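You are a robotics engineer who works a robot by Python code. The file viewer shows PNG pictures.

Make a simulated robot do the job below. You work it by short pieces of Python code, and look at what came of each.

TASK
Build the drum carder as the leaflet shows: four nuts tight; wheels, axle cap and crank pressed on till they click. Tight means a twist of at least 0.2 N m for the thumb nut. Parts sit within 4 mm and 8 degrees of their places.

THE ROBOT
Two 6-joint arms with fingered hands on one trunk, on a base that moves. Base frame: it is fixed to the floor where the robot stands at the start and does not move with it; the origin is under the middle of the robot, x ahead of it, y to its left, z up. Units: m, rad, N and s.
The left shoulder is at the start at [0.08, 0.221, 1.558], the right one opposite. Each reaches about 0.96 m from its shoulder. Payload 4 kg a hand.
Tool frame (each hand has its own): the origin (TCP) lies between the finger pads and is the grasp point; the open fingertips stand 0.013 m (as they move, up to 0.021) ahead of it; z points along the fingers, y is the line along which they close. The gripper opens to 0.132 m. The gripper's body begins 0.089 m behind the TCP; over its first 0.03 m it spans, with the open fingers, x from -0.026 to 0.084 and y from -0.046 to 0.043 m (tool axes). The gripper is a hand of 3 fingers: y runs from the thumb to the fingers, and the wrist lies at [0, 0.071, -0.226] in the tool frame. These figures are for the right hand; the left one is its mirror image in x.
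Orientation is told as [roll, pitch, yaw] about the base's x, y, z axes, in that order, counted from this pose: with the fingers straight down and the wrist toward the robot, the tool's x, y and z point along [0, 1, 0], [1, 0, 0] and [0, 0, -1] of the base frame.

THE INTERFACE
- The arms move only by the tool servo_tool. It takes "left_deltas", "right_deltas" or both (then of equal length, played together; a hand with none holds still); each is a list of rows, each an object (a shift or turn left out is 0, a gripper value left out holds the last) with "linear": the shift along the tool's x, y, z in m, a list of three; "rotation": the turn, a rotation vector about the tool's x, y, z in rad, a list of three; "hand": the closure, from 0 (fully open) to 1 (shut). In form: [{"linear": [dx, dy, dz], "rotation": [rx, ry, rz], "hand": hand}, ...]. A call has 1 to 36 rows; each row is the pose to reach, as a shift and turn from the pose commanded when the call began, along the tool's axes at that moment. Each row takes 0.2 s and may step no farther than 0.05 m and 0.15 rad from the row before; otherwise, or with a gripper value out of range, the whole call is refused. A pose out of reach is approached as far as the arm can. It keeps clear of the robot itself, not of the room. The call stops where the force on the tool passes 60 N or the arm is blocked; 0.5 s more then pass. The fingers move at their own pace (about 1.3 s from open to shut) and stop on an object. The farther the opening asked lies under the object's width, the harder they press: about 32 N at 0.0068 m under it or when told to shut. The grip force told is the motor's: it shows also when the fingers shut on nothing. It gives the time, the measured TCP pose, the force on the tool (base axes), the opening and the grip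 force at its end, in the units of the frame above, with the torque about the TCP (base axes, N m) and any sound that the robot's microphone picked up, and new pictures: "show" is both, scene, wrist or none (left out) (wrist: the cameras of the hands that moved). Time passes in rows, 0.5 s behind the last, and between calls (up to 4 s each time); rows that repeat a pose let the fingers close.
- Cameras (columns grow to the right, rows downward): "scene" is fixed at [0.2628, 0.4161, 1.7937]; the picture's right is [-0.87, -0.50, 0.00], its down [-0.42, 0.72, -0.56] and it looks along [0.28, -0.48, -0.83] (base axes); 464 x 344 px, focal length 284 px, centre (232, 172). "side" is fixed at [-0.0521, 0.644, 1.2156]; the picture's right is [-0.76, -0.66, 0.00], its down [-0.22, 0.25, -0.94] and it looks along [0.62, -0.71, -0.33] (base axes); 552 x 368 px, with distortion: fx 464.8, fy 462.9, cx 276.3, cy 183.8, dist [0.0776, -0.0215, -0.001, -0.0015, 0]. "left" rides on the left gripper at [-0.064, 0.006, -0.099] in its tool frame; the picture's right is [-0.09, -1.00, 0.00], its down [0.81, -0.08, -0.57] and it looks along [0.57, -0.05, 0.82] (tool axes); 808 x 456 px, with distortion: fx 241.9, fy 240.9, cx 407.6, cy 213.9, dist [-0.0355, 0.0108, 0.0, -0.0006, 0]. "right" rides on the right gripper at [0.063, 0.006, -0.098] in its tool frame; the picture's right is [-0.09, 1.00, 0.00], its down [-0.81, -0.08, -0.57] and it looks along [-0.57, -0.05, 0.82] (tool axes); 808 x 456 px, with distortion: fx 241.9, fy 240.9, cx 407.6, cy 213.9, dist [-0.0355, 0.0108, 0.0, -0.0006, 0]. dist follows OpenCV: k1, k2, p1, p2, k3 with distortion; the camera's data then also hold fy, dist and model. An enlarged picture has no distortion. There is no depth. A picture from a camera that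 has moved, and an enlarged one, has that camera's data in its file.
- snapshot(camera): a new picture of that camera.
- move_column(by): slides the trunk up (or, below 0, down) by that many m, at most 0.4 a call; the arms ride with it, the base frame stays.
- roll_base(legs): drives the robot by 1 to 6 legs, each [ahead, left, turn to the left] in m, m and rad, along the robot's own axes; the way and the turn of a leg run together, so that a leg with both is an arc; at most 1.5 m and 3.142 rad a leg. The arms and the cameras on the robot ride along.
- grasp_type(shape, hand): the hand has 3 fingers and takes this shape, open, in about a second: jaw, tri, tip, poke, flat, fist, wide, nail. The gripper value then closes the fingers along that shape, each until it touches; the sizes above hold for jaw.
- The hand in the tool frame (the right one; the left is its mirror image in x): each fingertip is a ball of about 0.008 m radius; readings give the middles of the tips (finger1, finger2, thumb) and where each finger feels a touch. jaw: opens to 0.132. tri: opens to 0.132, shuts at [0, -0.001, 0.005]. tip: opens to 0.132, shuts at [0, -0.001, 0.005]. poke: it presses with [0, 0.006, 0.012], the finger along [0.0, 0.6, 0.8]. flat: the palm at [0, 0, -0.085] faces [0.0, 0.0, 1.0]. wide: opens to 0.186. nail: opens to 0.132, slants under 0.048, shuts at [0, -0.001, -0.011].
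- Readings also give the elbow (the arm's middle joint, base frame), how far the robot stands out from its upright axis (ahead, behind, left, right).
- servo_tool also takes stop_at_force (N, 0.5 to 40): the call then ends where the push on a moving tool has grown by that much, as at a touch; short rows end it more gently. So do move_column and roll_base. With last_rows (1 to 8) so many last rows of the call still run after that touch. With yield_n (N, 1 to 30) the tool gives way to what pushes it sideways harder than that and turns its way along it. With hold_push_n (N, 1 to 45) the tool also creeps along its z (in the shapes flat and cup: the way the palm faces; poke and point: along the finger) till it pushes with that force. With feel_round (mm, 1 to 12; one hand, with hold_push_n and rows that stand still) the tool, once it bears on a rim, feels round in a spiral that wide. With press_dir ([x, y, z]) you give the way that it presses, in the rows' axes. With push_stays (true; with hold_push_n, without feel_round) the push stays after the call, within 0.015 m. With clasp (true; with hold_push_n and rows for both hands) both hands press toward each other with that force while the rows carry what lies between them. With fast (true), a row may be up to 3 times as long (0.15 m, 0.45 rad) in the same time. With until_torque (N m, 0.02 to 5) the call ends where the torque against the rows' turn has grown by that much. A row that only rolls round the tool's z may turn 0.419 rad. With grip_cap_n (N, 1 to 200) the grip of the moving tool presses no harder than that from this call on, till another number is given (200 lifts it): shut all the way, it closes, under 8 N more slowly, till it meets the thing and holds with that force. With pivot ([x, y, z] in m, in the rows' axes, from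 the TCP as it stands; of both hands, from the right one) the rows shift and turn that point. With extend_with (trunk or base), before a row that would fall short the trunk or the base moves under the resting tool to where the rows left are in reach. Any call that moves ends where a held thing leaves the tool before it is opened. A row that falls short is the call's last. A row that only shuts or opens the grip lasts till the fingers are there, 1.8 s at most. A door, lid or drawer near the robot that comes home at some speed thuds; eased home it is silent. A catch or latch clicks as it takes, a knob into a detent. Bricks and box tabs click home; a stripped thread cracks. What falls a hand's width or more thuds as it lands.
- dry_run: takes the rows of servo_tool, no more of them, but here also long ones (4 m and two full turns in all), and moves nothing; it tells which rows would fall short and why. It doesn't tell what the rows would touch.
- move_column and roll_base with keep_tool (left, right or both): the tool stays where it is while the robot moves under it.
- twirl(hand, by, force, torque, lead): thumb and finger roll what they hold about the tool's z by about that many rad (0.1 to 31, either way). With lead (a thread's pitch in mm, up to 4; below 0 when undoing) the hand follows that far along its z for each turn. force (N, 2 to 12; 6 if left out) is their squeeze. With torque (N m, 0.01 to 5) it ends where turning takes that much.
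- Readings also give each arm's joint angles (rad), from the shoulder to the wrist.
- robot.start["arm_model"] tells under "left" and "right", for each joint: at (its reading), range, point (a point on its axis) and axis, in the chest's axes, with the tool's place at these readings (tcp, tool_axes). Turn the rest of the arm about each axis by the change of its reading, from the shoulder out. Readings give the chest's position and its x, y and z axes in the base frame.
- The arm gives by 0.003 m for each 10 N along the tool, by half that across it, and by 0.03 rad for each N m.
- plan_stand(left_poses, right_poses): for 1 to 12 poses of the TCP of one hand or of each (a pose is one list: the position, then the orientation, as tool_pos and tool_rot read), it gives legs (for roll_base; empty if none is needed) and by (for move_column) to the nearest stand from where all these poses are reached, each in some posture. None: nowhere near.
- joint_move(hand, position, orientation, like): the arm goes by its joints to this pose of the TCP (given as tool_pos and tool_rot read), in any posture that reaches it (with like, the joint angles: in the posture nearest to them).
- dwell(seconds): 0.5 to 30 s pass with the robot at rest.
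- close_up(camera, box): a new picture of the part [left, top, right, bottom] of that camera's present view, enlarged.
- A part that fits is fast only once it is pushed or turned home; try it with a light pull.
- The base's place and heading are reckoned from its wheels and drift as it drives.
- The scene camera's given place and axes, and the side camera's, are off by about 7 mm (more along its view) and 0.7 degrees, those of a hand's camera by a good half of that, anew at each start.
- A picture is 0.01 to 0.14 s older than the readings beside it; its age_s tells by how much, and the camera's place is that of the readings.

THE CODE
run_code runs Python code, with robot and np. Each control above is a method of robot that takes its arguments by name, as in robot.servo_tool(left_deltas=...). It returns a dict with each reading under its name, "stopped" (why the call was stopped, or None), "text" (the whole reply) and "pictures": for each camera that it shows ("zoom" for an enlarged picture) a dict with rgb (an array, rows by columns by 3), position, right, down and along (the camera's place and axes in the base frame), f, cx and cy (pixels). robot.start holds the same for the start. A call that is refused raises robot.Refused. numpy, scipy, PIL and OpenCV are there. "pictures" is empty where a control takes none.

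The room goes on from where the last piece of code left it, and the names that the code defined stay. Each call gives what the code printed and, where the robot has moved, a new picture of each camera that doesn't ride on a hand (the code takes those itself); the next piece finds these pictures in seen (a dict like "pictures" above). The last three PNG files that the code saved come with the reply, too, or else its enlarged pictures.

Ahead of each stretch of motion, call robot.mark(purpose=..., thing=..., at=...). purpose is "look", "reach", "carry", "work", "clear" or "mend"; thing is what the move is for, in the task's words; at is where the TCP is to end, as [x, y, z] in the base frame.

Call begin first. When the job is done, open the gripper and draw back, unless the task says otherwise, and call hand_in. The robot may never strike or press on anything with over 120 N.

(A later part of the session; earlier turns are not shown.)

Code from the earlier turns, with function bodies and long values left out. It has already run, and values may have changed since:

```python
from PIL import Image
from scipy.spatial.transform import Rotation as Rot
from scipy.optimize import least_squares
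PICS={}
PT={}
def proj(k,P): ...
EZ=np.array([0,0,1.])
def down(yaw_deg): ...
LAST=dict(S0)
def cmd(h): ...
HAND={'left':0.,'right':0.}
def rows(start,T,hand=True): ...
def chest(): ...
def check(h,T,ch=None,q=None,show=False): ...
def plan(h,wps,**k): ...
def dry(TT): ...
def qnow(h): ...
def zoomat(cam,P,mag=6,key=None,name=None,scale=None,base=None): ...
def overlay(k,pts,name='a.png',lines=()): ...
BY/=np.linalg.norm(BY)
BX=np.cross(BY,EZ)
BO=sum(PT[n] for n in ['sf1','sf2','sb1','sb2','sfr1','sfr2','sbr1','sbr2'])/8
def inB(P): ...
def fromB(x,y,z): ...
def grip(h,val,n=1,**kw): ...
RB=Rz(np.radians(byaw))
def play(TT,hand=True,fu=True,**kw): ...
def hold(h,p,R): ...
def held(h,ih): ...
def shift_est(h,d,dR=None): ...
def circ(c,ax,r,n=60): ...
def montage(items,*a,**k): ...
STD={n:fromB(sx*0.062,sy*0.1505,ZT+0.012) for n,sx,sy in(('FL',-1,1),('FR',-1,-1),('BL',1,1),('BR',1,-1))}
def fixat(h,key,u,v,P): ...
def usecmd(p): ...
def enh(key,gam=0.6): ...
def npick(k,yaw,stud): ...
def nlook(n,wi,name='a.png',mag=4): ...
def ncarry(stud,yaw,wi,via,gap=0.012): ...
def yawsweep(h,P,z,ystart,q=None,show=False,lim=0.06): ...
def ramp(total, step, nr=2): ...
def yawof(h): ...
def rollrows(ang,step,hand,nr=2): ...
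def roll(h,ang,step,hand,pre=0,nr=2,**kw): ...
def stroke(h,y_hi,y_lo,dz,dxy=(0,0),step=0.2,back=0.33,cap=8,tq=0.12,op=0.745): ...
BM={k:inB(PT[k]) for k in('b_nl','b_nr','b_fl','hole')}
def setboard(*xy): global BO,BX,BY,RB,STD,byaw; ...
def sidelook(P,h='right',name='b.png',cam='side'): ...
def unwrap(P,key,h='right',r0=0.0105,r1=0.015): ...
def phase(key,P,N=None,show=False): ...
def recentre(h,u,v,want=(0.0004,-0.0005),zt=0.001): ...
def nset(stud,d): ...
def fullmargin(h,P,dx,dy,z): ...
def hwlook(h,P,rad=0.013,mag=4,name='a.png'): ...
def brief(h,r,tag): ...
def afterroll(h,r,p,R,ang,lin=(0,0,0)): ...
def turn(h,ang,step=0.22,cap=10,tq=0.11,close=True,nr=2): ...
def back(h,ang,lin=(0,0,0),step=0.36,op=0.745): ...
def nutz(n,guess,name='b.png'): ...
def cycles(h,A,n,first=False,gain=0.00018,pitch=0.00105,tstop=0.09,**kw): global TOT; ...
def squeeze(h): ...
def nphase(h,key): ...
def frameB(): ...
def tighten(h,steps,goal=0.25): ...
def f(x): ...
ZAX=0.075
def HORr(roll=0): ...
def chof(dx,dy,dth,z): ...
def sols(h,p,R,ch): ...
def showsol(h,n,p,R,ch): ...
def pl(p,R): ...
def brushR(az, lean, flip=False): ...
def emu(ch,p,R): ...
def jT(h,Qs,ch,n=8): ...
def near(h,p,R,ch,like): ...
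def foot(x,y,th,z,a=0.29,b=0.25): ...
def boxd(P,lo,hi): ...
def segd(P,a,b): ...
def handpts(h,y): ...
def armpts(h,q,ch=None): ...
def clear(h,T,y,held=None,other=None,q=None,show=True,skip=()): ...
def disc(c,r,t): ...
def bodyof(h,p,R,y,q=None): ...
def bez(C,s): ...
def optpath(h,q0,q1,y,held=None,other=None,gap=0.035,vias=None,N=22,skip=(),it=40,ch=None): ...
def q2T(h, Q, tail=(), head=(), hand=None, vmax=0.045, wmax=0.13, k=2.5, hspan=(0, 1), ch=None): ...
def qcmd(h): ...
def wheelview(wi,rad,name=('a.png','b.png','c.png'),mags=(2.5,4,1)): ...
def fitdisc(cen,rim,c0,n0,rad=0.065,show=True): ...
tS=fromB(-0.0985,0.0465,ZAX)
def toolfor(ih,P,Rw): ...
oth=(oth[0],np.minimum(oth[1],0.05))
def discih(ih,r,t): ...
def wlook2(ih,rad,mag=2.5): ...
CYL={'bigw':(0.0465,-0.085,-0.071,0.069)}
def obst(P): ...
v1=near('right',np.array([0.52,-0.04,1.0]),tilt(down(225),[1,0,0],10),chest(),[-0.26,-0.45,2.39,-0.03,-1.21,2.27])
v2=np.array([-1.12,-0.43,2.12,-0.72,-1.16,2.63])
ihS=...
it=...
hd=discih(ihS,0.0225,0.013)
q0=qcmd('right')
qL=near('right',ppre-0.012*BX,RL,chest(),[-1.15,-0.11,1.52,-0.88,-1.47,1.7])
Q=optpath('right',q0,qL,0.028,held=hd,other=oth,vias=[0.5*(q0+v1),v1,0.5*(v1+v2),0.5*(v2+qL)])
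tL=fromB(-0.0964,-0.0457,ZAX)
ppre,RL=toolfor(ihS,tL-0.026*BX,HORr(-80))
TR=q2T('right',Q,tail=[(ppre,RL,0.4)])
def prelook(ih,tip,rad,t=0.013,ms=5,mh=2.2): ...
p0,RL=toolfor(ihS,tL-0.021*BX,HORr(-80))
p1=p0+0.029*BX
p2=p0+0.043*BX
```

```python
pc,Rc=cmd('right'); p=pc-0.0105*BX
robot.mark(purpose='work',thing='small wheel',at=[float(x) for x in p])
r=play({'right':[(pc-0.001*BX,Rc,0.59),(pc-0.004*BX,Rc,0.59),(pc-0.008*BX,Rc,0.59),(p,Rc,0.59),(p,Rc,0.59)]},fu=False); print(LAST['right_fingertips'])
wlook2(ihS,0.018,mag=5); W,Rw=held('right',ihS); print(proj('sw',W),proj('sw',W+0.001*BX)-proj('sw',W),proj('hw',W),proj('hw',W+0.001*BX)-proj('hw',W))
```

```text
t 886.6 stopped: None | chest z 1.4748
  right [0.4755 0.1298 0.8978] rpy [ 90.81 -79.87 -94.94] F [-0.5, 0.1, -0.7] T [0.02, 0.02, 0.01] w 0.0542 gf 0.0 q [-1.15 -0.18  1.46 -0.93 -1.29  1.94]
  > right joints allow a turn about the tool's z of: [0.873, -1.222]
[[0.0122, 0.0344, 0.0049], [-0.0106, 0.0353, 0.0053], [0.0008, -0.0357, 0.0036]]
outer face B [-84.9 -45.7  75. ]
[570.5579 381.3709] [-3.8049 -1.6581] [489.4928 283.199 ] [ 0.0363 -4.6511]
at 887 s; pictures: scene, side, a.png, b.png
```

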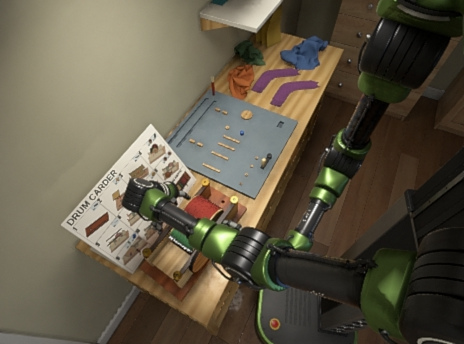

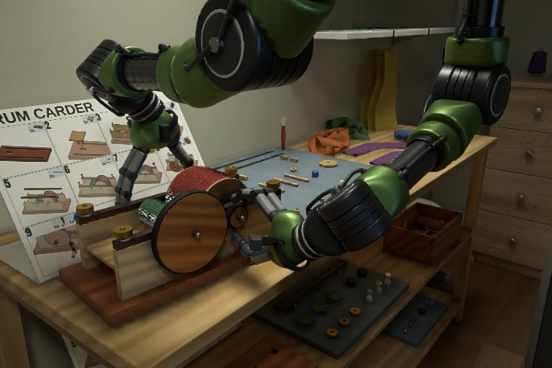

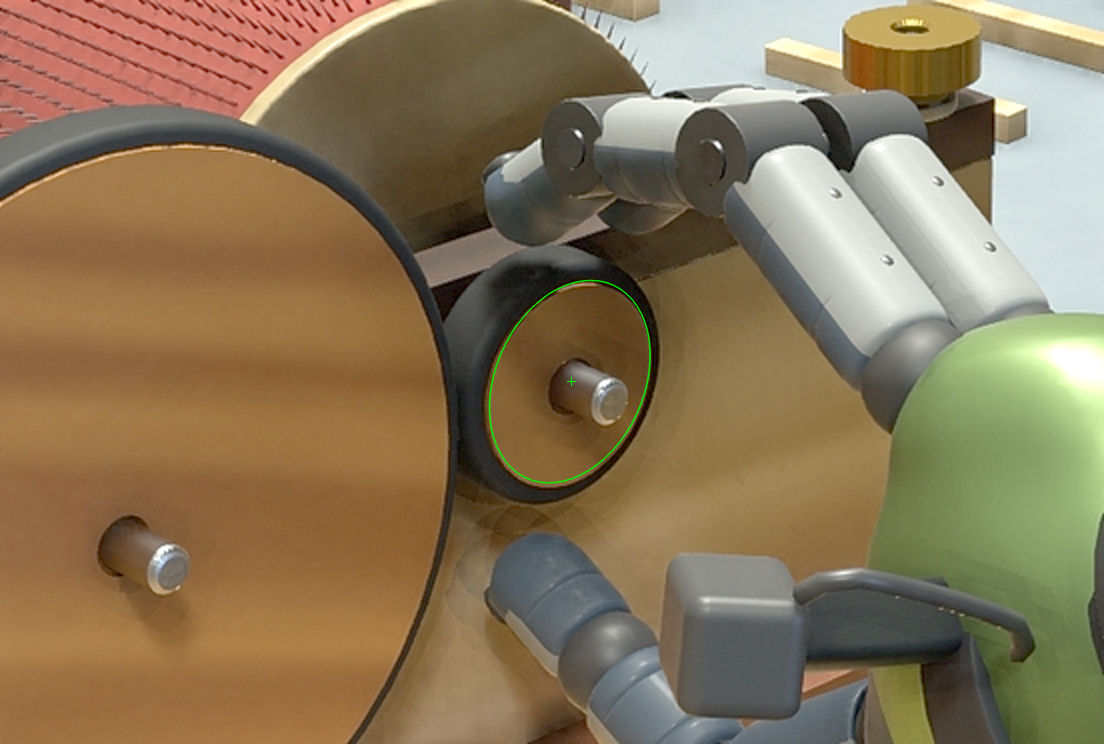

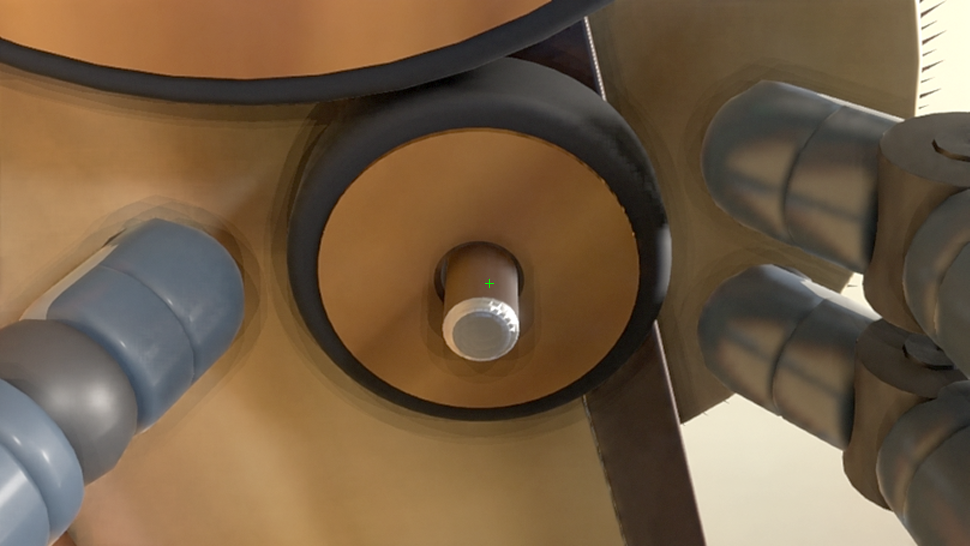

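```python
pc,Rc=cmd('right'); p=pc+Rc@np.array([0,-0.0012,-0.002])
r=play({'right':[(p,Rc,0.59),(p,Rc,1.0),(p,Rc,1.0),(p,Rc,1.0)]},fu=False,grip_cap_n=20); print(LAST['right_fingertips'])
r=play({'right':plan('right',[(p+0.012*BX,Rc,None,0.008)],sm=0.2)},fu=False,stop_at_force=7.5); print(LAST['right_fingertips'],LAST['left_force'])
ihS=(ihS[0]+[0,0,0.0027],ihS[1]); wlook2(ihS,0.018,mag=5)
```

```text
t 888.3 stopped: None | chest z 1.4748
  right [0.4741 0.1304 0.8969] rpy [ 90.81 -79.87 -94.94] F [0.7, 0.3, 0.6] T [-0.01, -0.03, -0.03] w 0.0374 gf 13.8 q [-1.16 -0.17  1.46 -0.93 -1.29  1.95]
  > left_mean force: [0.05, 0.15, 0.19]
  > right_mean force: [0.94, -0.07, 0.59]
  > right_touch: [[0.0096, 0.0218, 0.0051], [-0.0091, 0.0218, 0.0051], [0.0004, -0.0198, 0.0038]]
  > right joints allow a turn about the tool's z of: [0.873, -1.222]
[[0.0125, 0.027, 0.0051], [-0.0119, 0.0259, 0.0049], [0.0004, -0.026, 0.0038]]
t 890.6 stopped: None | chest z 1.4769
  right [0.4842 0.1297 0.8977] rpy [ 90.81 -79.87 -94.94] F [-5.6, 1.4, -0.2] T [0.03, 0.07, -0.03] w 0.0342 gf 19.8 q [-1.12 -0.17  1.46 -0.93 -1.26  1.93]
  > right_touch: [[0.0115, 0.0218, 0.0042], [-0.0118, 0.0222, 0.004], [-0.0016, -0.0198, 0.0035]]
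  > right joints allow a turn about the tool's z of: [0.873, -1.396]
  > heard: snap
[[0.012, 0.0238, 0.0043], [-0.0119, 0.0233, 0.0041], [0.0002, -0.0215, 0.0016]] [-0.1, 0.1, 0.2]
outer face B [-72.2 -45.5  73.8]
at 891 s; pictures: scene, side, a.png, b.png
```

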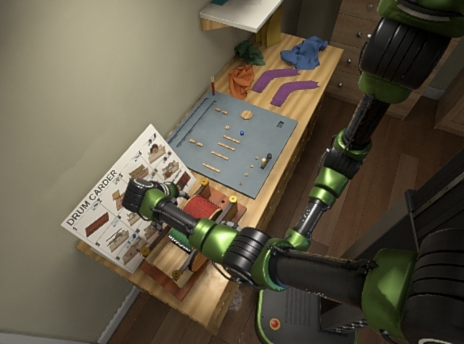

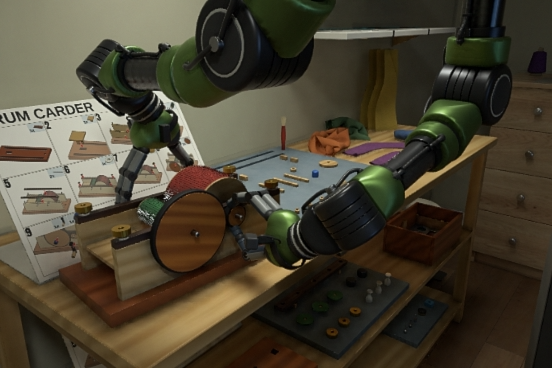

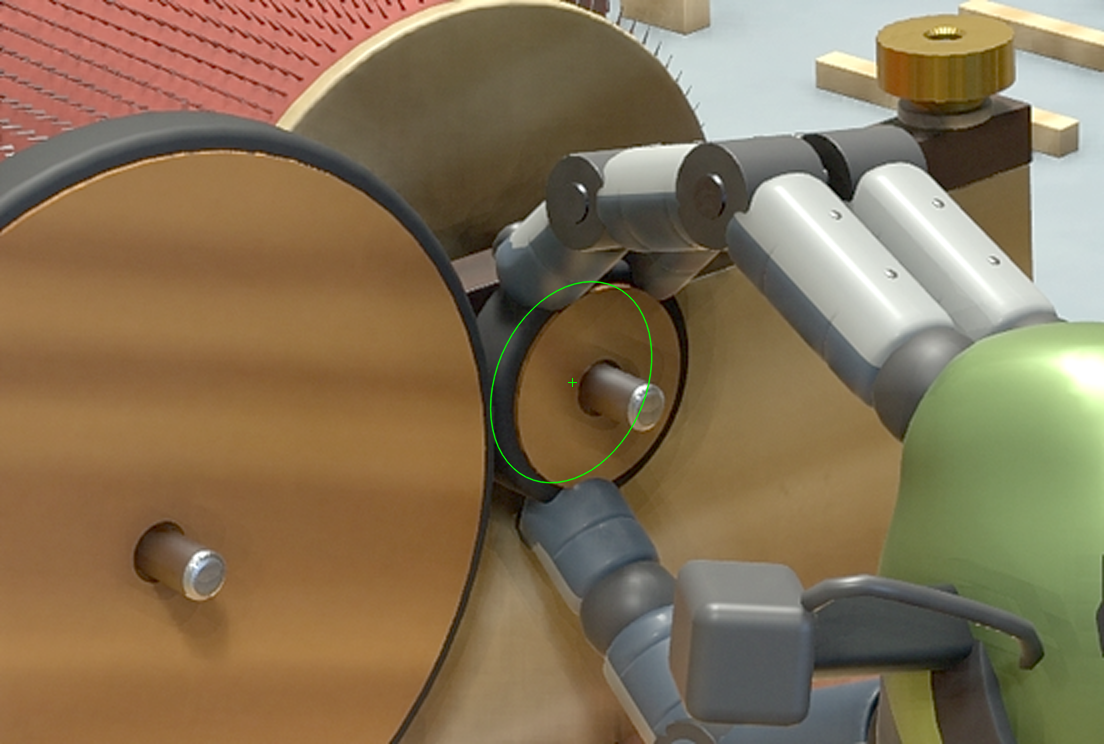

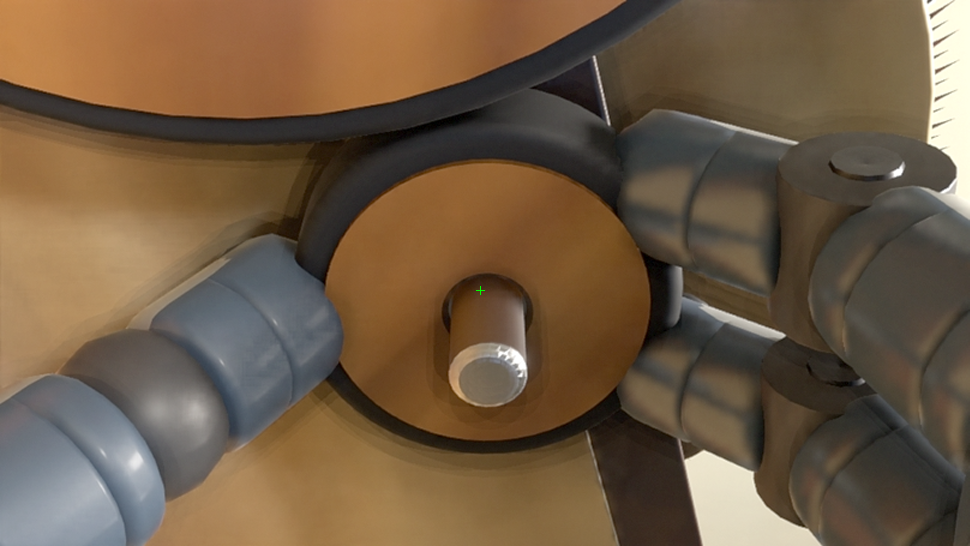

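```python
pc,Rc=cmd('right')
r=play({'right':plan('right',[(pc-0.0145*BX,Rc,None,0.012)],sm=0.2)},fu=False,stop_at_force=9); print(LAST['right_fingertips'])
wlook2(ihS,0.018,mag=5)
```

```text
t 892.3 stopped: None | chest z 1.4762
  right [0.4745 0.1307 0.8976] rpy [ 90.24 -79.76 -94.43] F [5.5, -1.6, 1.4] T [-0.06, 0.05, 0.01] w 0.0329 gf 19.6 q [-1.16 -0.18  1.46 -0.93 -1.29  1.95]
  > right_touch: [[0.0097, 0.0223, 0.0067], [-0.0101, 0.0213, 0.007], [-0.0006, -0.0188, 0.002]]
  > right joints allow a turn about the tool's z of: [0.873, -1.222]
[[0.0118, 0.0243, 0.0051], [-0.0113, 0.0228, 0.0053], [0.0002, -0.0215, 0.0016]]
outer face B [-86.7 -45.5  73.8]
at 892 s; pictures: scene, side, a.png, b.png
```

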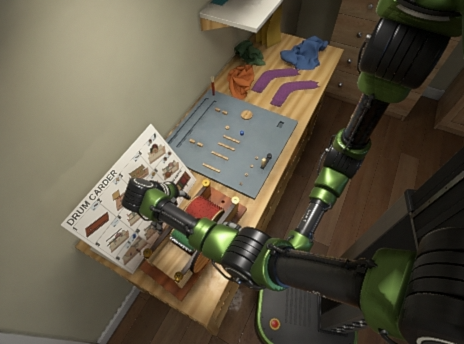

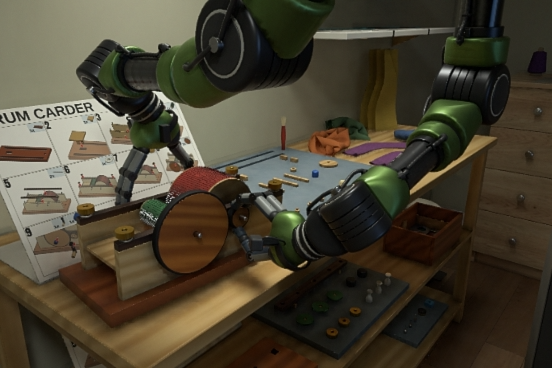

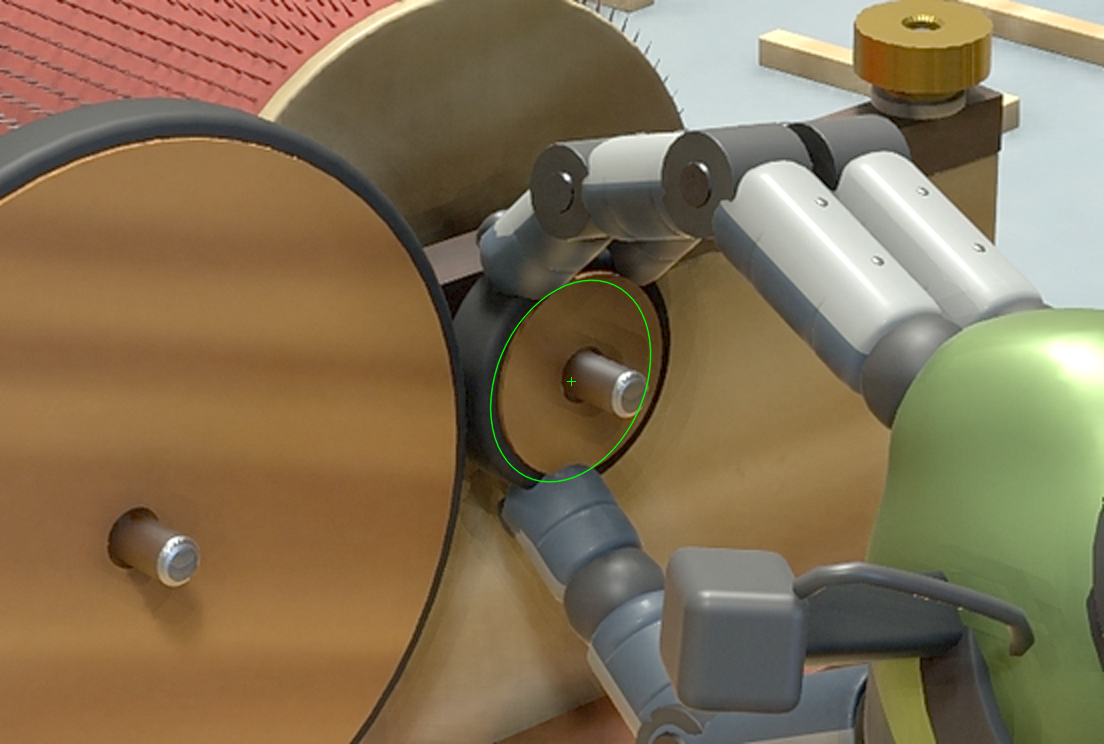

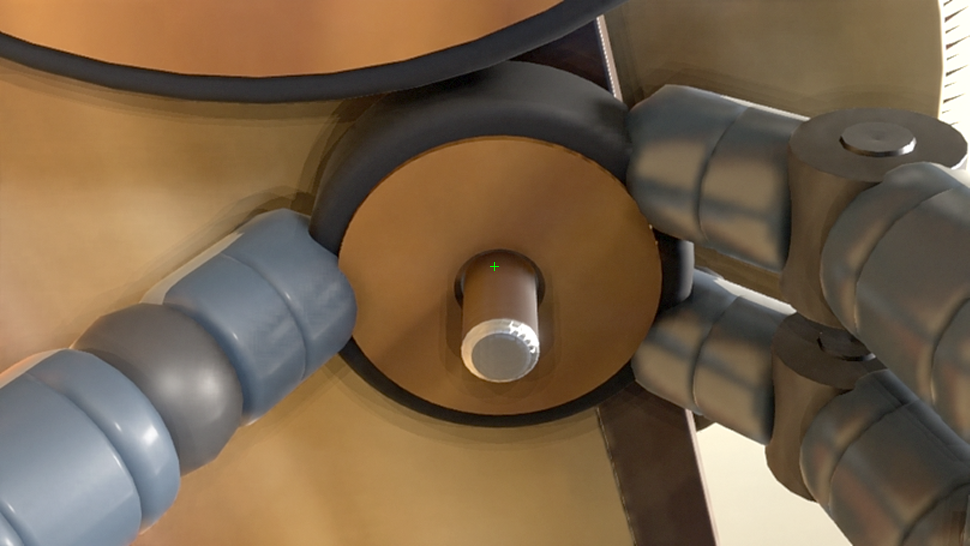

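```python
CYL['smallw']=(-0.0465,-0.085,-0.071,0.0225)
CP=PT['cap'].copy(); b=np.r_[CP[:2],0.8175]
zoomat('side',b+[0,0,0.01],mag=6,key='sw',scale=1); enh('sw',0.7); u,v=proj('sw',b+[0,0,0.01]); PICS['sw']['scale']=6
overlay('sw',{'':b+[0,0,0.02]},'a.png',[circ(b+[0,0,h],EZ,0.009) for h in(0,0.015)]); im=Image.open('a.png').crop((int(u*6-300),int(v*6-300),int(u*6+300),int(v*6+300))); im.save('a.png')
print('px/mm',proj('sw',b)-proj('sw',b+[0,0,0.001]))
RCP=down(222); pcp=np.r_[CP[:2],0.835]
pc,Rc=cmd('right'); p1=pc-0.025*BX
q0=near('right',p1,Rc,chest(),qnow('right')); q1=near('right',pcp+[0,0,0.045],RCP,chest(),[0.7,0.3,1.3,0.6,-1.3,1.9])
Q=optpath('right',q0,q1,0.035,other=oth,vias=[0.5*(q0+v2),0.5*(v1+v2),v1,0.5*(v1+q1)])
HAND['right']=0.58
TR=[(pc+0.002*BX,Rc,0.58),(pc+0.002*BX,Rc,0.58)]+q2T('right',Q,head=[(p1,Rc,0.5)],tail=[(pcp+[0,0,0.022],RCP,0.5)],hand=0.76,hspan=(0.3,0.8)); HAND['right']=1.0
check('right',TR); clear('right',TR[4:],0.035,other=oth); dry({'right':TR})
```

```text
px/mm [-0.4067 12.5761]
 opt cost 0.0218 len 0.555 viol 0.002
 check right 26 rows; margin(row,joint) (np.float64(0.369), 13, 2) max dq 0.17 ik err 0.0 q end [ 0.9   0.16  1.44  0.67 -1.4   1.82]
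 clear right {'smallw': (np.float64(0.025), 0, 8), 'mat': (np.float64(0.026), 21, 8), 'axles': (np.float64(0.028), 0, 8), 'nuts': (np.float64(0.034), 8, 10), 'frame': (np.float64(0.037), 4, 8), 'table': (np.float64(0.038), 0, 10), 'board': (np.float64(0.041), 0, 8), 'bigw': (np.float64(0.044), 0, 8), 'crank': (np.float64(0.051), 13, 4), 'drum': (np.float64(0.052), 0, 0)}
 dry: every row is in reach
right fingertips at the last pose, as now bent (base frame): [[0.645, -0.355, 0.852], [0.63, -0.337, 0.852], [0.671, -0.315, 0.855]]
at 892 s; pictures: scene, side, a.png
```

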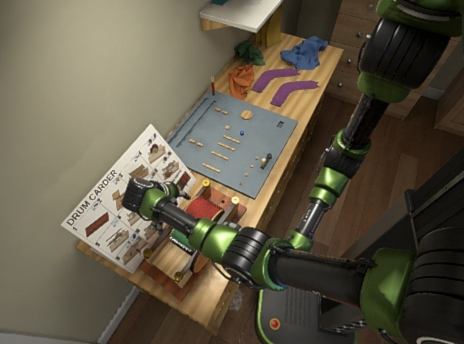

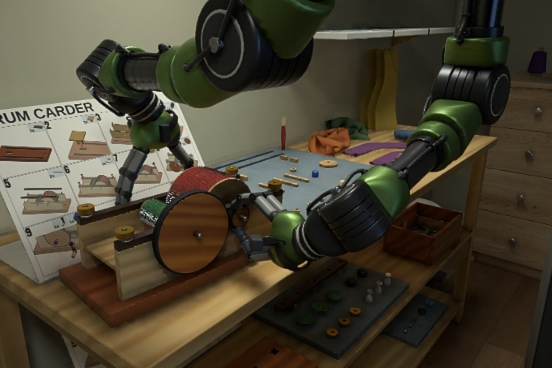

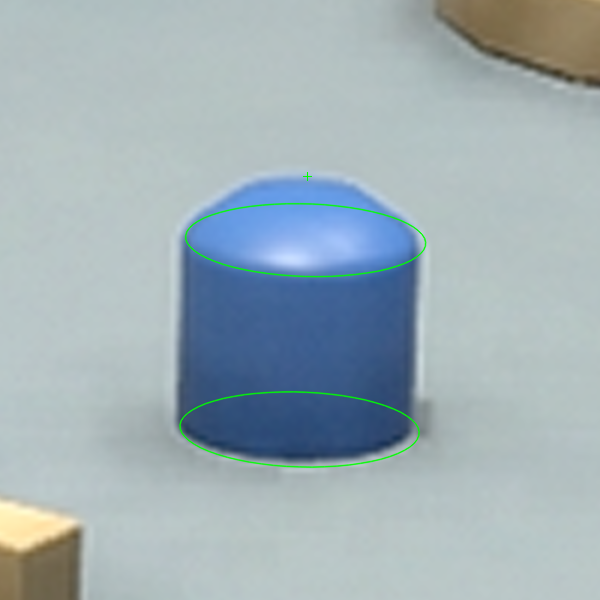

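```python
robot.mark(purpose='reach',thing='axle cap',at=[float(x) for x in pcp])
r=play({'right':TR}); print(LAST['right_fingertips'])
CT=np.r_[CP[:2],0.8325]
z=zoomat('right',CT,mag=4,key='hw',scale=1.3); usecmd(z); enh('hw',0.8); overlay('hw',{'':CT},'a.png',[circ(CT,EZ,0.009),circ(CT-[0,0,0.0145],EZ,0.009)]); print(proj('hw',CT))
sidelook(CT)
```

```text
t 898.3 stopped: None | chest z 1.476
  right [ 0.6565 -0.3317  0.8571] rpy [   0.11    0.17 -137.74] F [-0.3, 0.3, -0.2] T [-0.02, 0.06, 0.01] w 0.0317 gf 0.0 q [ 0.91  0.14  1.46  0.68 -1.41  1.81]
  > right joints allow a turn about the tool's z of: [1.047, -1.047]
[[0.0118, 0.0243, 0.0051], [-0.0122, 0.0242, 0.0054], [-0.0002, -0.0251, 0.0036]]
[531.1776 298.1278]
side pred [556.4 372.5]
at 898 s; pictures: scene, side, a.png, b.png
```

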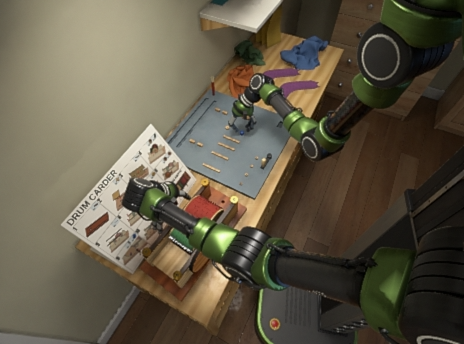

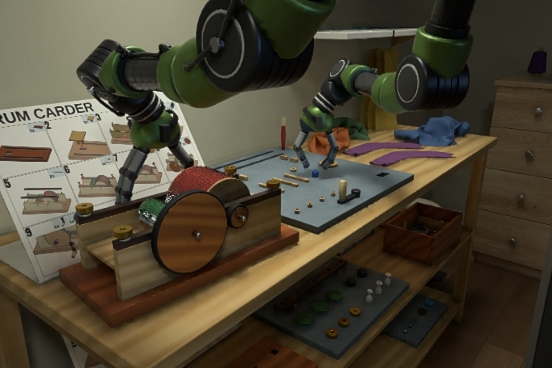

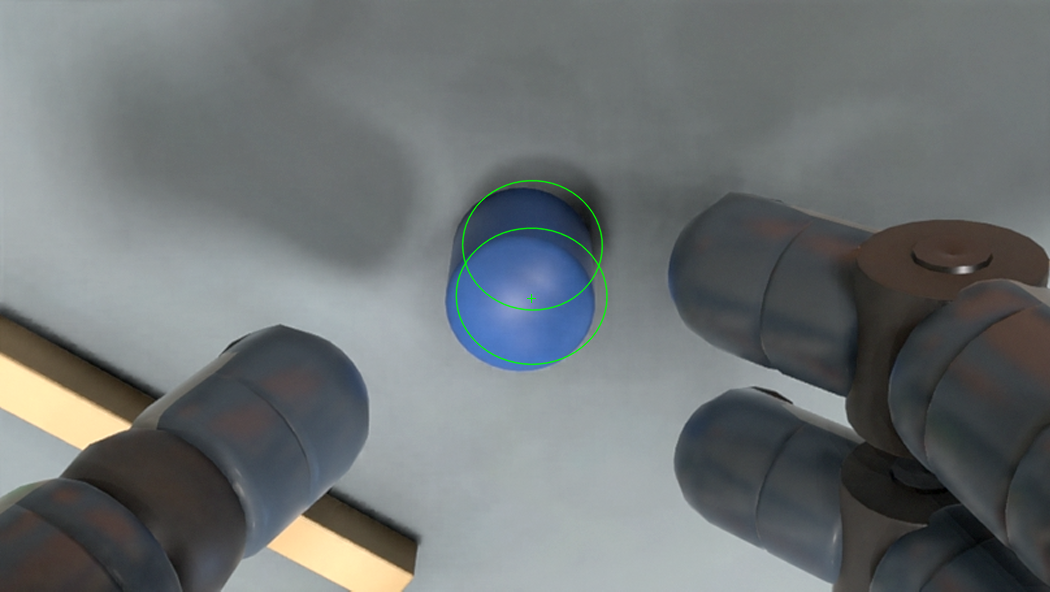

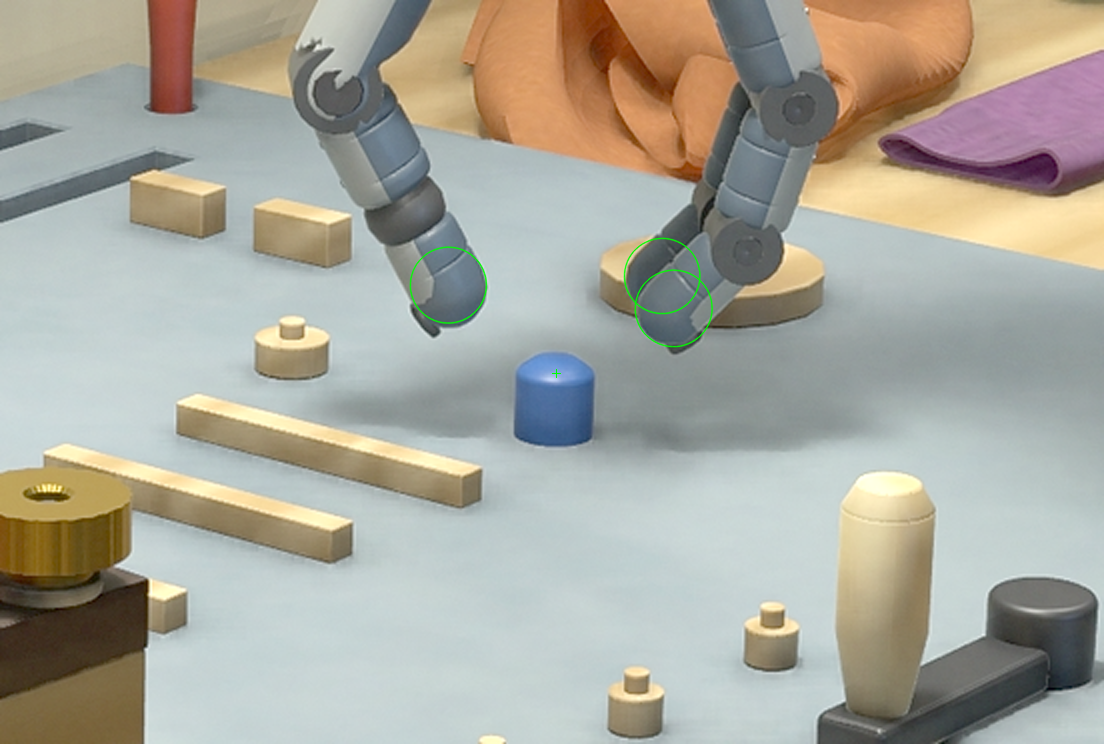

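```python
shift_est('right',[0,0,-0.0004]); usecmd(PICS['hw']); fixat('right','hw',520.3,304.5,CT)
p=pcp-RCP@np.array([0,0.001,0])
r=play({'right':plan('right',[(p+[0,0,0.008],RCP,0.77),(p,RCP,0.79,0.03)],v=0.05,sm=0.3)},fu=False,stop_at_force=3)
if not r['stopped']:
    r=grip('right',1.0,n=3,grip_cap_n=6)
    ihC=hold('right',CT,RCP); pc,Rc=cmd('right')
    robot.mark(purpose='carry',thing='axle cap',at=[float(x) for x in tS])
    r=play({'right':plan('right',[(pc+[0,0,0.008],Rc,None,0.03),(pc+[0,0,0.025],Rc,None,0.07)],sm=0.3)},fu=False); print(LAST['right_fingertips'])
    W,Rw=held('right',ihC); L=[circ(W,EZ,0.009),circ(W-[0,0,0.0145],EZ,0.009)]
    z=zoomat('right',W,mag=5,key='hw',scale=1.3); usecmd(z); enh('hw',0.8); overlay('hw',{'':W},'a.png',L); print(proj('hw',W))
    sidelook(W); overlay('sw',{'':W},'b.png',L)
```

```text
shift est mm [-0.6 -1.3  0. ]
t 899.8 stopped: None | chest z 1.476
  right [ 0.6583 -0.3302  0.8359] rpy [   0.11    0.17 -137.74] F [0.0, 0.2, 0.6] T [-0.01, 0.02, 0.03] w 0.0281 gf 0.1 q [ 0.9   0.15  1.4   0.69 -1.36  1.78]
  > right joints allow a turn about the tool's z of: [1.047, -1.222]
t 901.3 stopped: None | chest z 1.476
  right [ 0.6583 -0.3301  0.8358] rpy [   0.11    0.17 -137.74] F [-0.9, 1.1, -0.2] T [-0.01, 0.0, 0.01] w 0.0091 gf 4.0 q [ 0.9   0.15  1.4   0.69 -1.36  1.78]
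  > left_mean force: [0.09, -0.07, 0.03]
  > right_mean force: [0.14, 0.09, -0.02]
  > right_touch: [[0.0085, 0.0104, 0.004], [-0.0076, 0.0081, 0.0053], [-0.0002, -0.0041, 0.0035]]
  > right joints allow a turn about the tool's z of: [1.047, -1.222]
  tips [[0.0116, 0.0149, 0.0054], [-0.0124, 0.0099, 0.0054], [0.0, -0.0113, 0.0044]]
t 902.7 stopped: None | chest z 1.476
  right [ 0.6581 -0.3298  0.8607] rpy [   0.11    0.17 -137.74] F [0.7, 0.0, -0.7] T [0.03, -0.01, -0.01] w 0.009 gf 4.2 q [ 0.9   0.14  1.47  0.68 -1.41  1.83]
  > right_touch: [[0.0088, 0.0103, 0.0043], [-0.0077, 0.0083, 0.0043], [-0.0001, -0.0057, 0.0045]]
  > right joints allow a turn about the tool's z of: [0.873, -1.047]
[[0.0116, 0.0149, 0.0054], [-0.0124, 0.0099, 0.0054], [0.0, -0.0113, 0.0044]]
[530.1885 314.2117]
side pred [547.8 374.8]
at 903 s; pictures: scene, side, a.png, b.png
```

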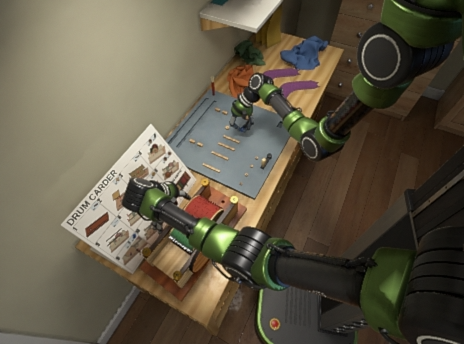

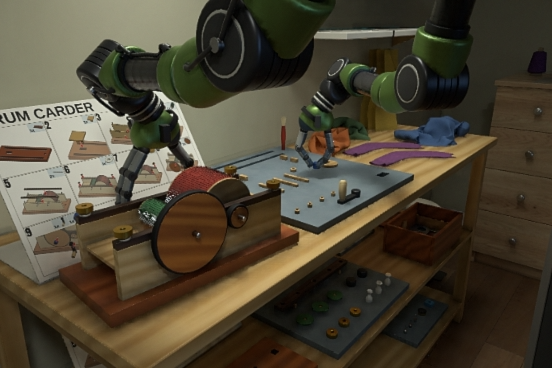

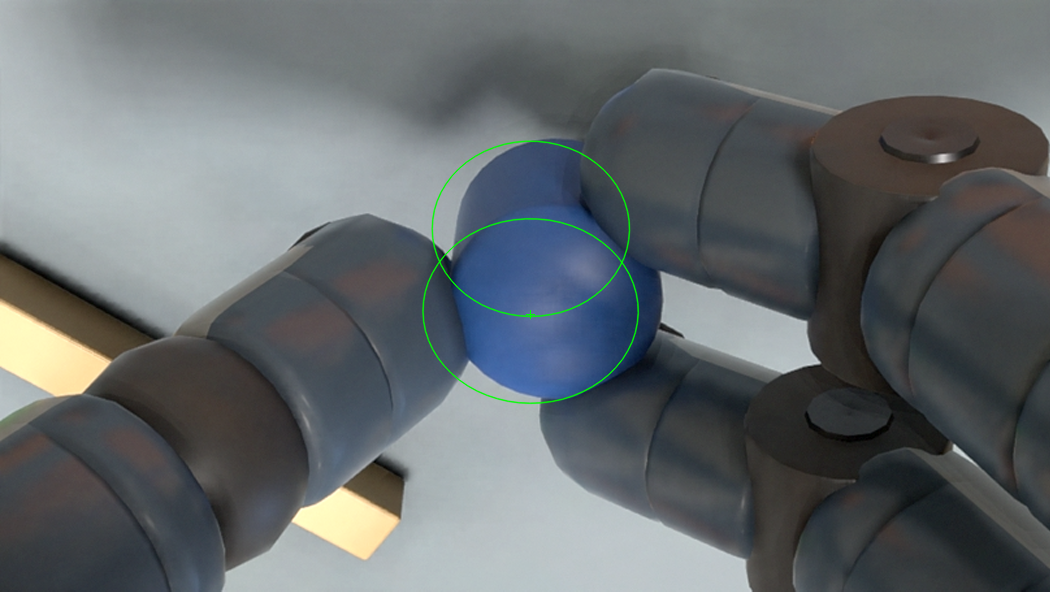

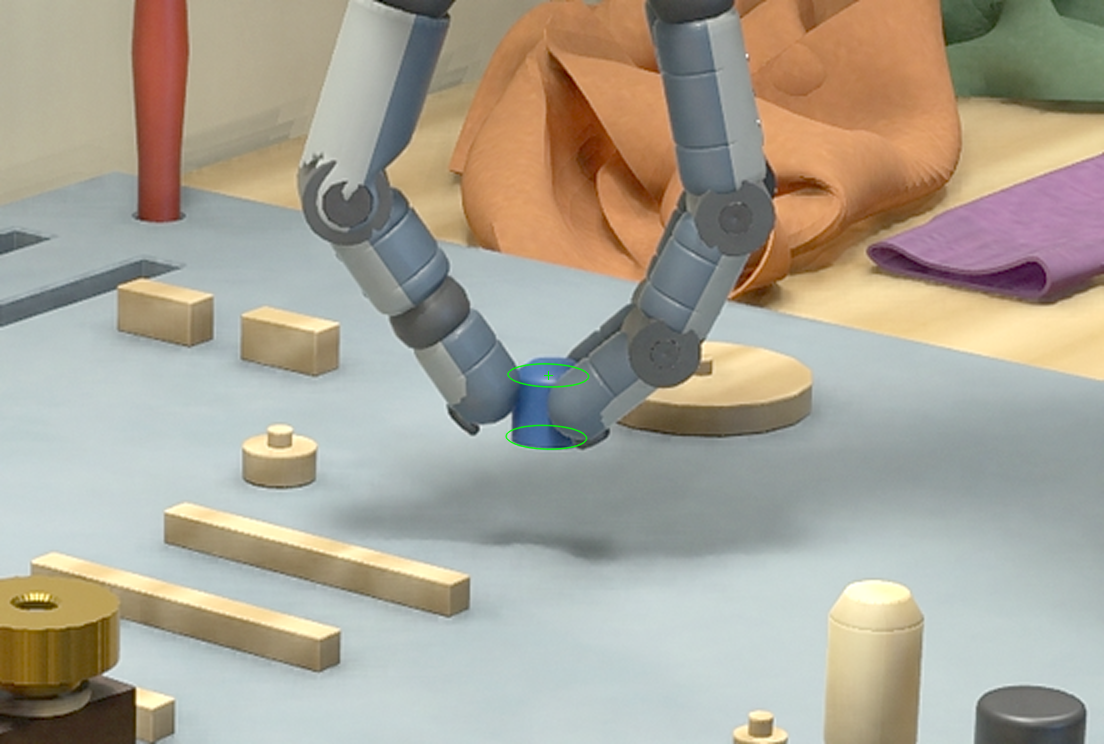

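```python
def curved(k,pts,C):
    C=np.array([proj(k,P) for P in C]); a,b=C[:-1],C[1:]; d=b-a; out=[]
    for u,v in pts:
        s=np.clip(((np.array([u,v])-a)*d).sum(1)/(d*d).sum(1),0,1); out.append(np.linalg.norm(a+s[:,None]*d-[u,v],axis=1).min())
    return np.array(out)
pc,Rc=cmd('right')
def capm(x):
    c=pc+Rc@(ihC[0]+x[:3]); R=Rc@Rot.from_rotvec([x[3],x[4],0]).as_matrix(); return c,R
def f(x):
    c,R=capm(x); n=R[:,2]
    return np.r_[curved('hw',[(457,222),(470,185),(495,158),(525,143),(556,138),(578,139)],circ(c+0.0145*n,n,0.009,90)),curved('hw',[(470,358),(490,380),(520,395),(545,398),(662,290),(658,325),(646,351)],circ(c,n,0.009,90)),x[2]/0.0005,x[3:]/0.08]
s=least_squares(f,[0.001,0.002,0,0,0],x_scale=[0.001]*3+[0.02]*2); print((s.x[:3]*1000).round(1),np.degrees(s.x[3:]).round(1),s.fun.round(1))
c,R=capm(s.x); ihC=hold('right',c,R); overlay('hw',{'':c},'a.png',[circ(c,R[:,2],0.009),circ(c+0.0145*R[:,2],R[:,2],0.009)])
montage([('side','tS',tS),('side','tL',tL),('scene','tS',tS),('side','FL',STD['FL']+[0,0,0.0164]),('side','FR',STD['FR']+[0,0,0.0164]),('side','b_nl',BO+RB@BM['b_nl'])],'b.png',half=50)
```

```text
[ 0.9  2.  -0.2] [-1.1 -3.8] [ 0.6  0.5  0.5  0.3  0.2  1.5  2.5  1.   2.1  0.5  0.7  1.1  1.  -0.4 -0.3 -0.8]
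at 903 s; pictures: a.png, b.png
```

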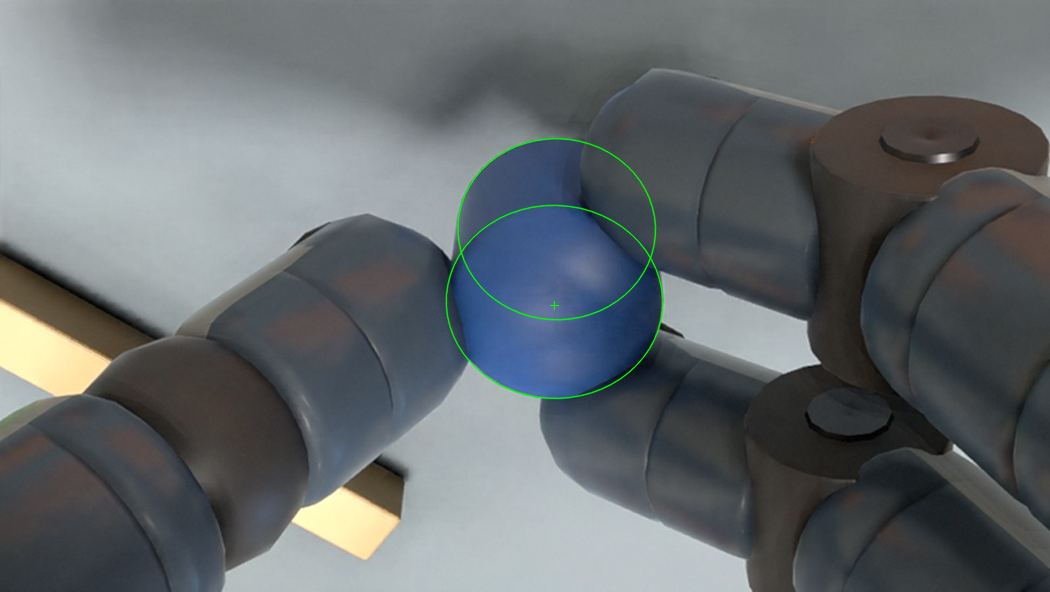

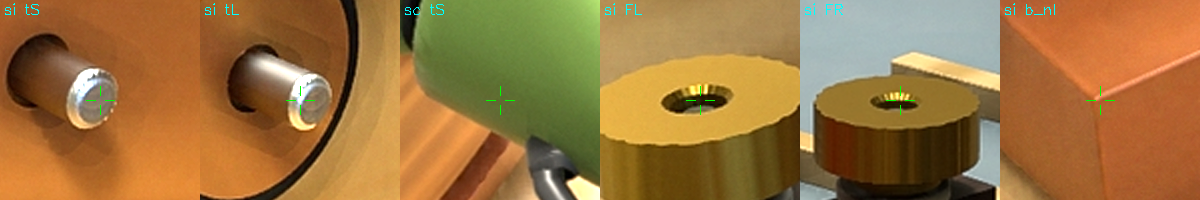

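```python
M=c+0.0145*R[:,2]; Rm=Rc@Rot.from_rotvec(np.radians([-0.6,-2,0])).as_matrix(); ihM=hold('right',M,Rm); print(ihM[0])
tS=fromB(-0.0979,0.0466,ZAX)
ppre,RCs=toolfor(ihM,tS-0.008*BX,HORr(-60)); hd=discih(ihM,0.009,-0.0145)
q0=qcmd('right'); qC=near('right',ppre-0.012*BX,RCs,chest(),[-1.25,0.05,1.31,-1.01,-1.14,2.3])
Q=optpath('right',q0,qC,0.014,held=hd,other=oth,vias=[0.5*(q0+v1),v1,0.5*(v1+v2),0.5*(v2+qC)])
TR=q2T('right',Q,tail=[(ppre,RCs,0.4)]); check('right',TR); clear('right',TR,0.014,held=hd,other=oth)
r=robot.dry_run(right_deltas=rows(cmd('right'),TR)); print(r['text'][:200])
if r['text'].startswith('every row'):
    robot.mark(purpose='carry',thing='axle cap',at=[float(x) for x in ppre])
    r=play({'right':TR}); print(LAST['right_fingertips'])
    def caplook():
        M,Rm=held('right',ihM); n=Rm[:,2]; L=[circ(M,n,0.009),circ(M-0.0145*n,n,0.009)]; print('mouth B',(inB(M)*1000).round(1)); root=tS+0.0145*BX
        z=zoomat('side',tS-0.005*BX,mag=6,key='sw',scale=2); enh('sw',0.6); overlay('sw',{'':M,' ':tS},'a.png',L+[circ(root,BX,0.005)]); print('side M',proj('sw',M).round(1),'tip',proj('sw',tS).round(1))
        z=zoomat('right',tS,mag=5,key='hw',scale=1.3); usecmd(z); enh('hw',0.7); overlay('hw',{'':M,' ':tS},'b.png',L+[circ(root,BX,0.005)]); print('hand M',proj('hw',M).round(1),'tip',proj('hw',tS).round(1),'root',proj('hw',root).round(1))
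    caplook()
```

```text
[-0.0001  0.0033  0.0168]
 opt cost 0.0231 len 0.661 viol 0.002
 check right 21 rows; margin(row,joint) (np.float64(0.332), 9, 2) max dq 0.19 ik err 0.0 q end [-1.23  0.01  1.24 -1.07 -1.12  2.32]
 clear right {'axles': (np.float64(0.01), 20, 37), 'bigw': (np.float64(0.021), 20, 31), 'mat': (np.float64(0.028), 0, 59), 'nuts': (np.float64(0.034), 10, 9), 'frame': (np.float64(0.037), 20, 31), 'smallw': (np.float64(0.037), 15, 51), 'drum': (np.float64(0.038), 11, 9), 'table': (np.float64(0.044), 20, 10), 'board': (np.float64(0.054), 20, 9)}
every row is in reach
right fingertips at the last pose, as now bent (base frame): [[0.447, 0.231, 0.916], [0.447, 0.213, 0.9], [0.447, 0.234, 0.887]]
t 908.0 stopped: None | chest z 1.4769
  right [0.4471 0.2272 0.8951] rpy [ 90.76 -59.82 -92.36] F [-0.4, 0.3, 0.6] T [0.03, -0.01, 0.0] w 0.0091 gf 4.4 q [-1.24  0.01  1.24 -1.07 -1.12  2.32]
  > right_touch: [[0.0064, 0.0099, 0.0043], [-0.0064, 0.0075, 0.0037], [-0.0006, -0.0055, 0.0032]]
  > right joints allow a turn about the tool's z of: [0.524, -1.745]
[[0.0124, 0.015, 0.0052], [-0.0124, 0.0099, 0.0054], [0.0, -0.0113, 0.0044]]
mouth B [-106.    47.    74.8]
side M [562.5 383.6] tip [527.6 361.8]
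hand M [517.  322.9] tip [521.1 287.2] root [521.  227.3]
at 908 s; pictures: scene, side, a.png, b.png
```

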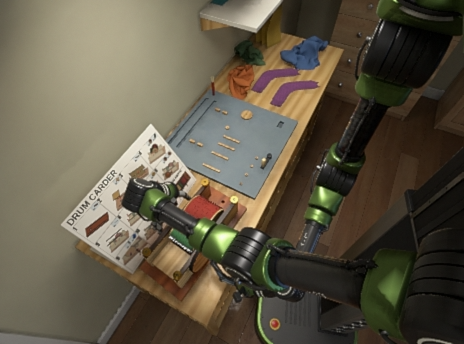

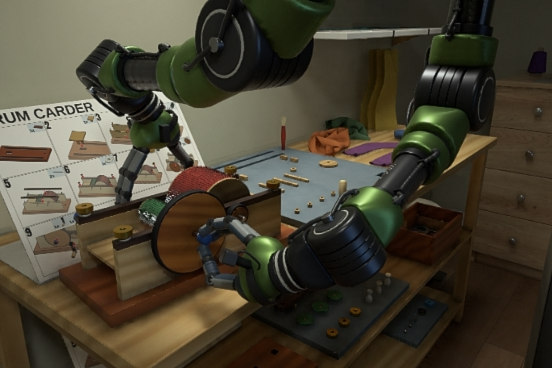

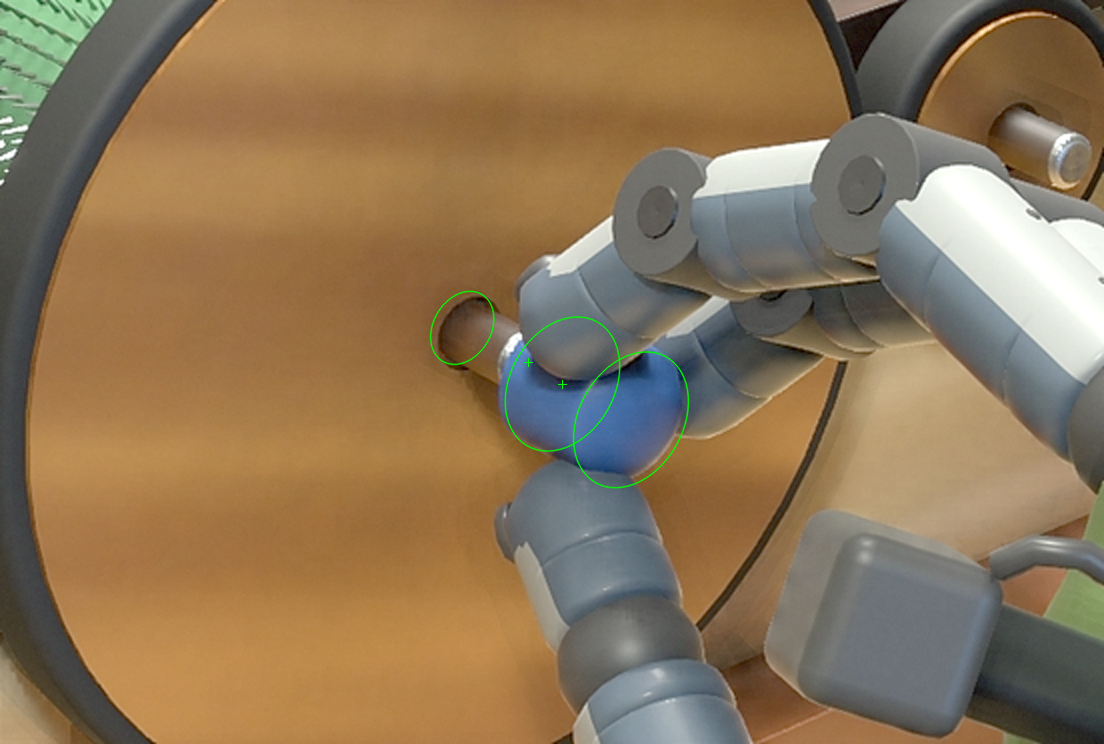

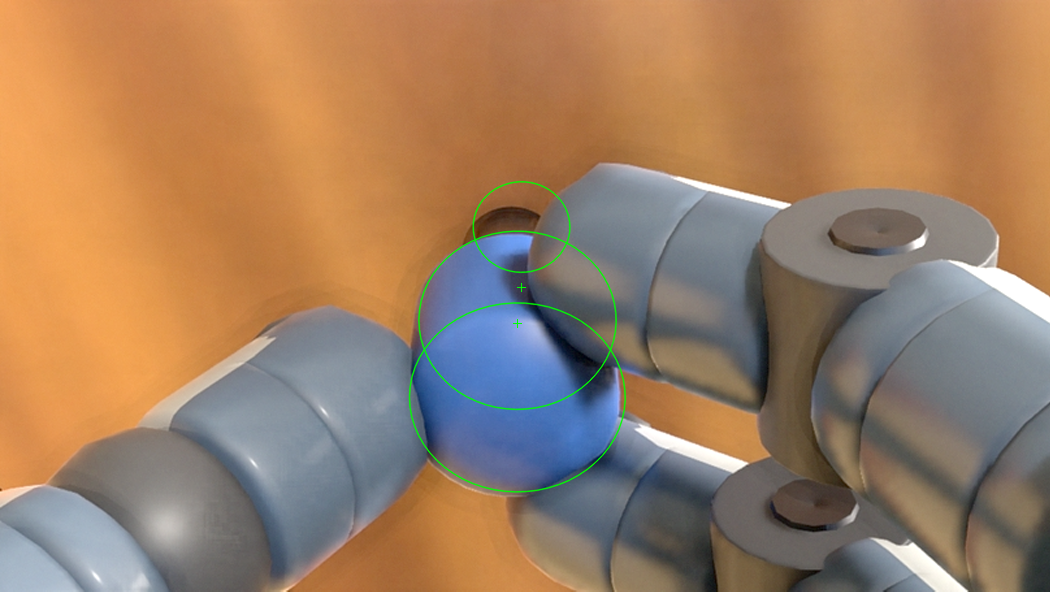

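```python
shift_est('right',0.0014*BY+0.0016*EZ-0.0006*BX)
p0,RCs=toolfor(ihM,tS-0.004*BX,HORr(-60))
r=play({'right':plan('right',[(p0,RCs,None)],v=0.015,sm=0.2)},fu=False); caplook()
```

```text
t 908.9 stopped: None | chest z 1.4769
  right [0.4512 0.2247 0.8958] rpy [ 90.76 -59.93 -92.42] F [0.6, 1.0, 0.8] T [0.0, -0.02, -0.02] w 0.0091 gf 3.5 q [-1.23  0.    1.24 -1.07 -1.11  2.32]
  > right_touch: [[0.0085, 0.0107, 0.0044], [-0.0066, 0.0082, 0.0041], [0.0, -0.0048, 0.0036]]
  > right joints allow a turn about the tool's z of: [0.524, -1.745]
mouth B [-101.9   46.6   75. ]
side M [546.1 371.4] tip [527.6 361.8]
hand M [523.4 322.9] tip [523.4 303.8] root [523.5 241.2]
at 909 s; pictures: scene, side, a.png, b.png
```

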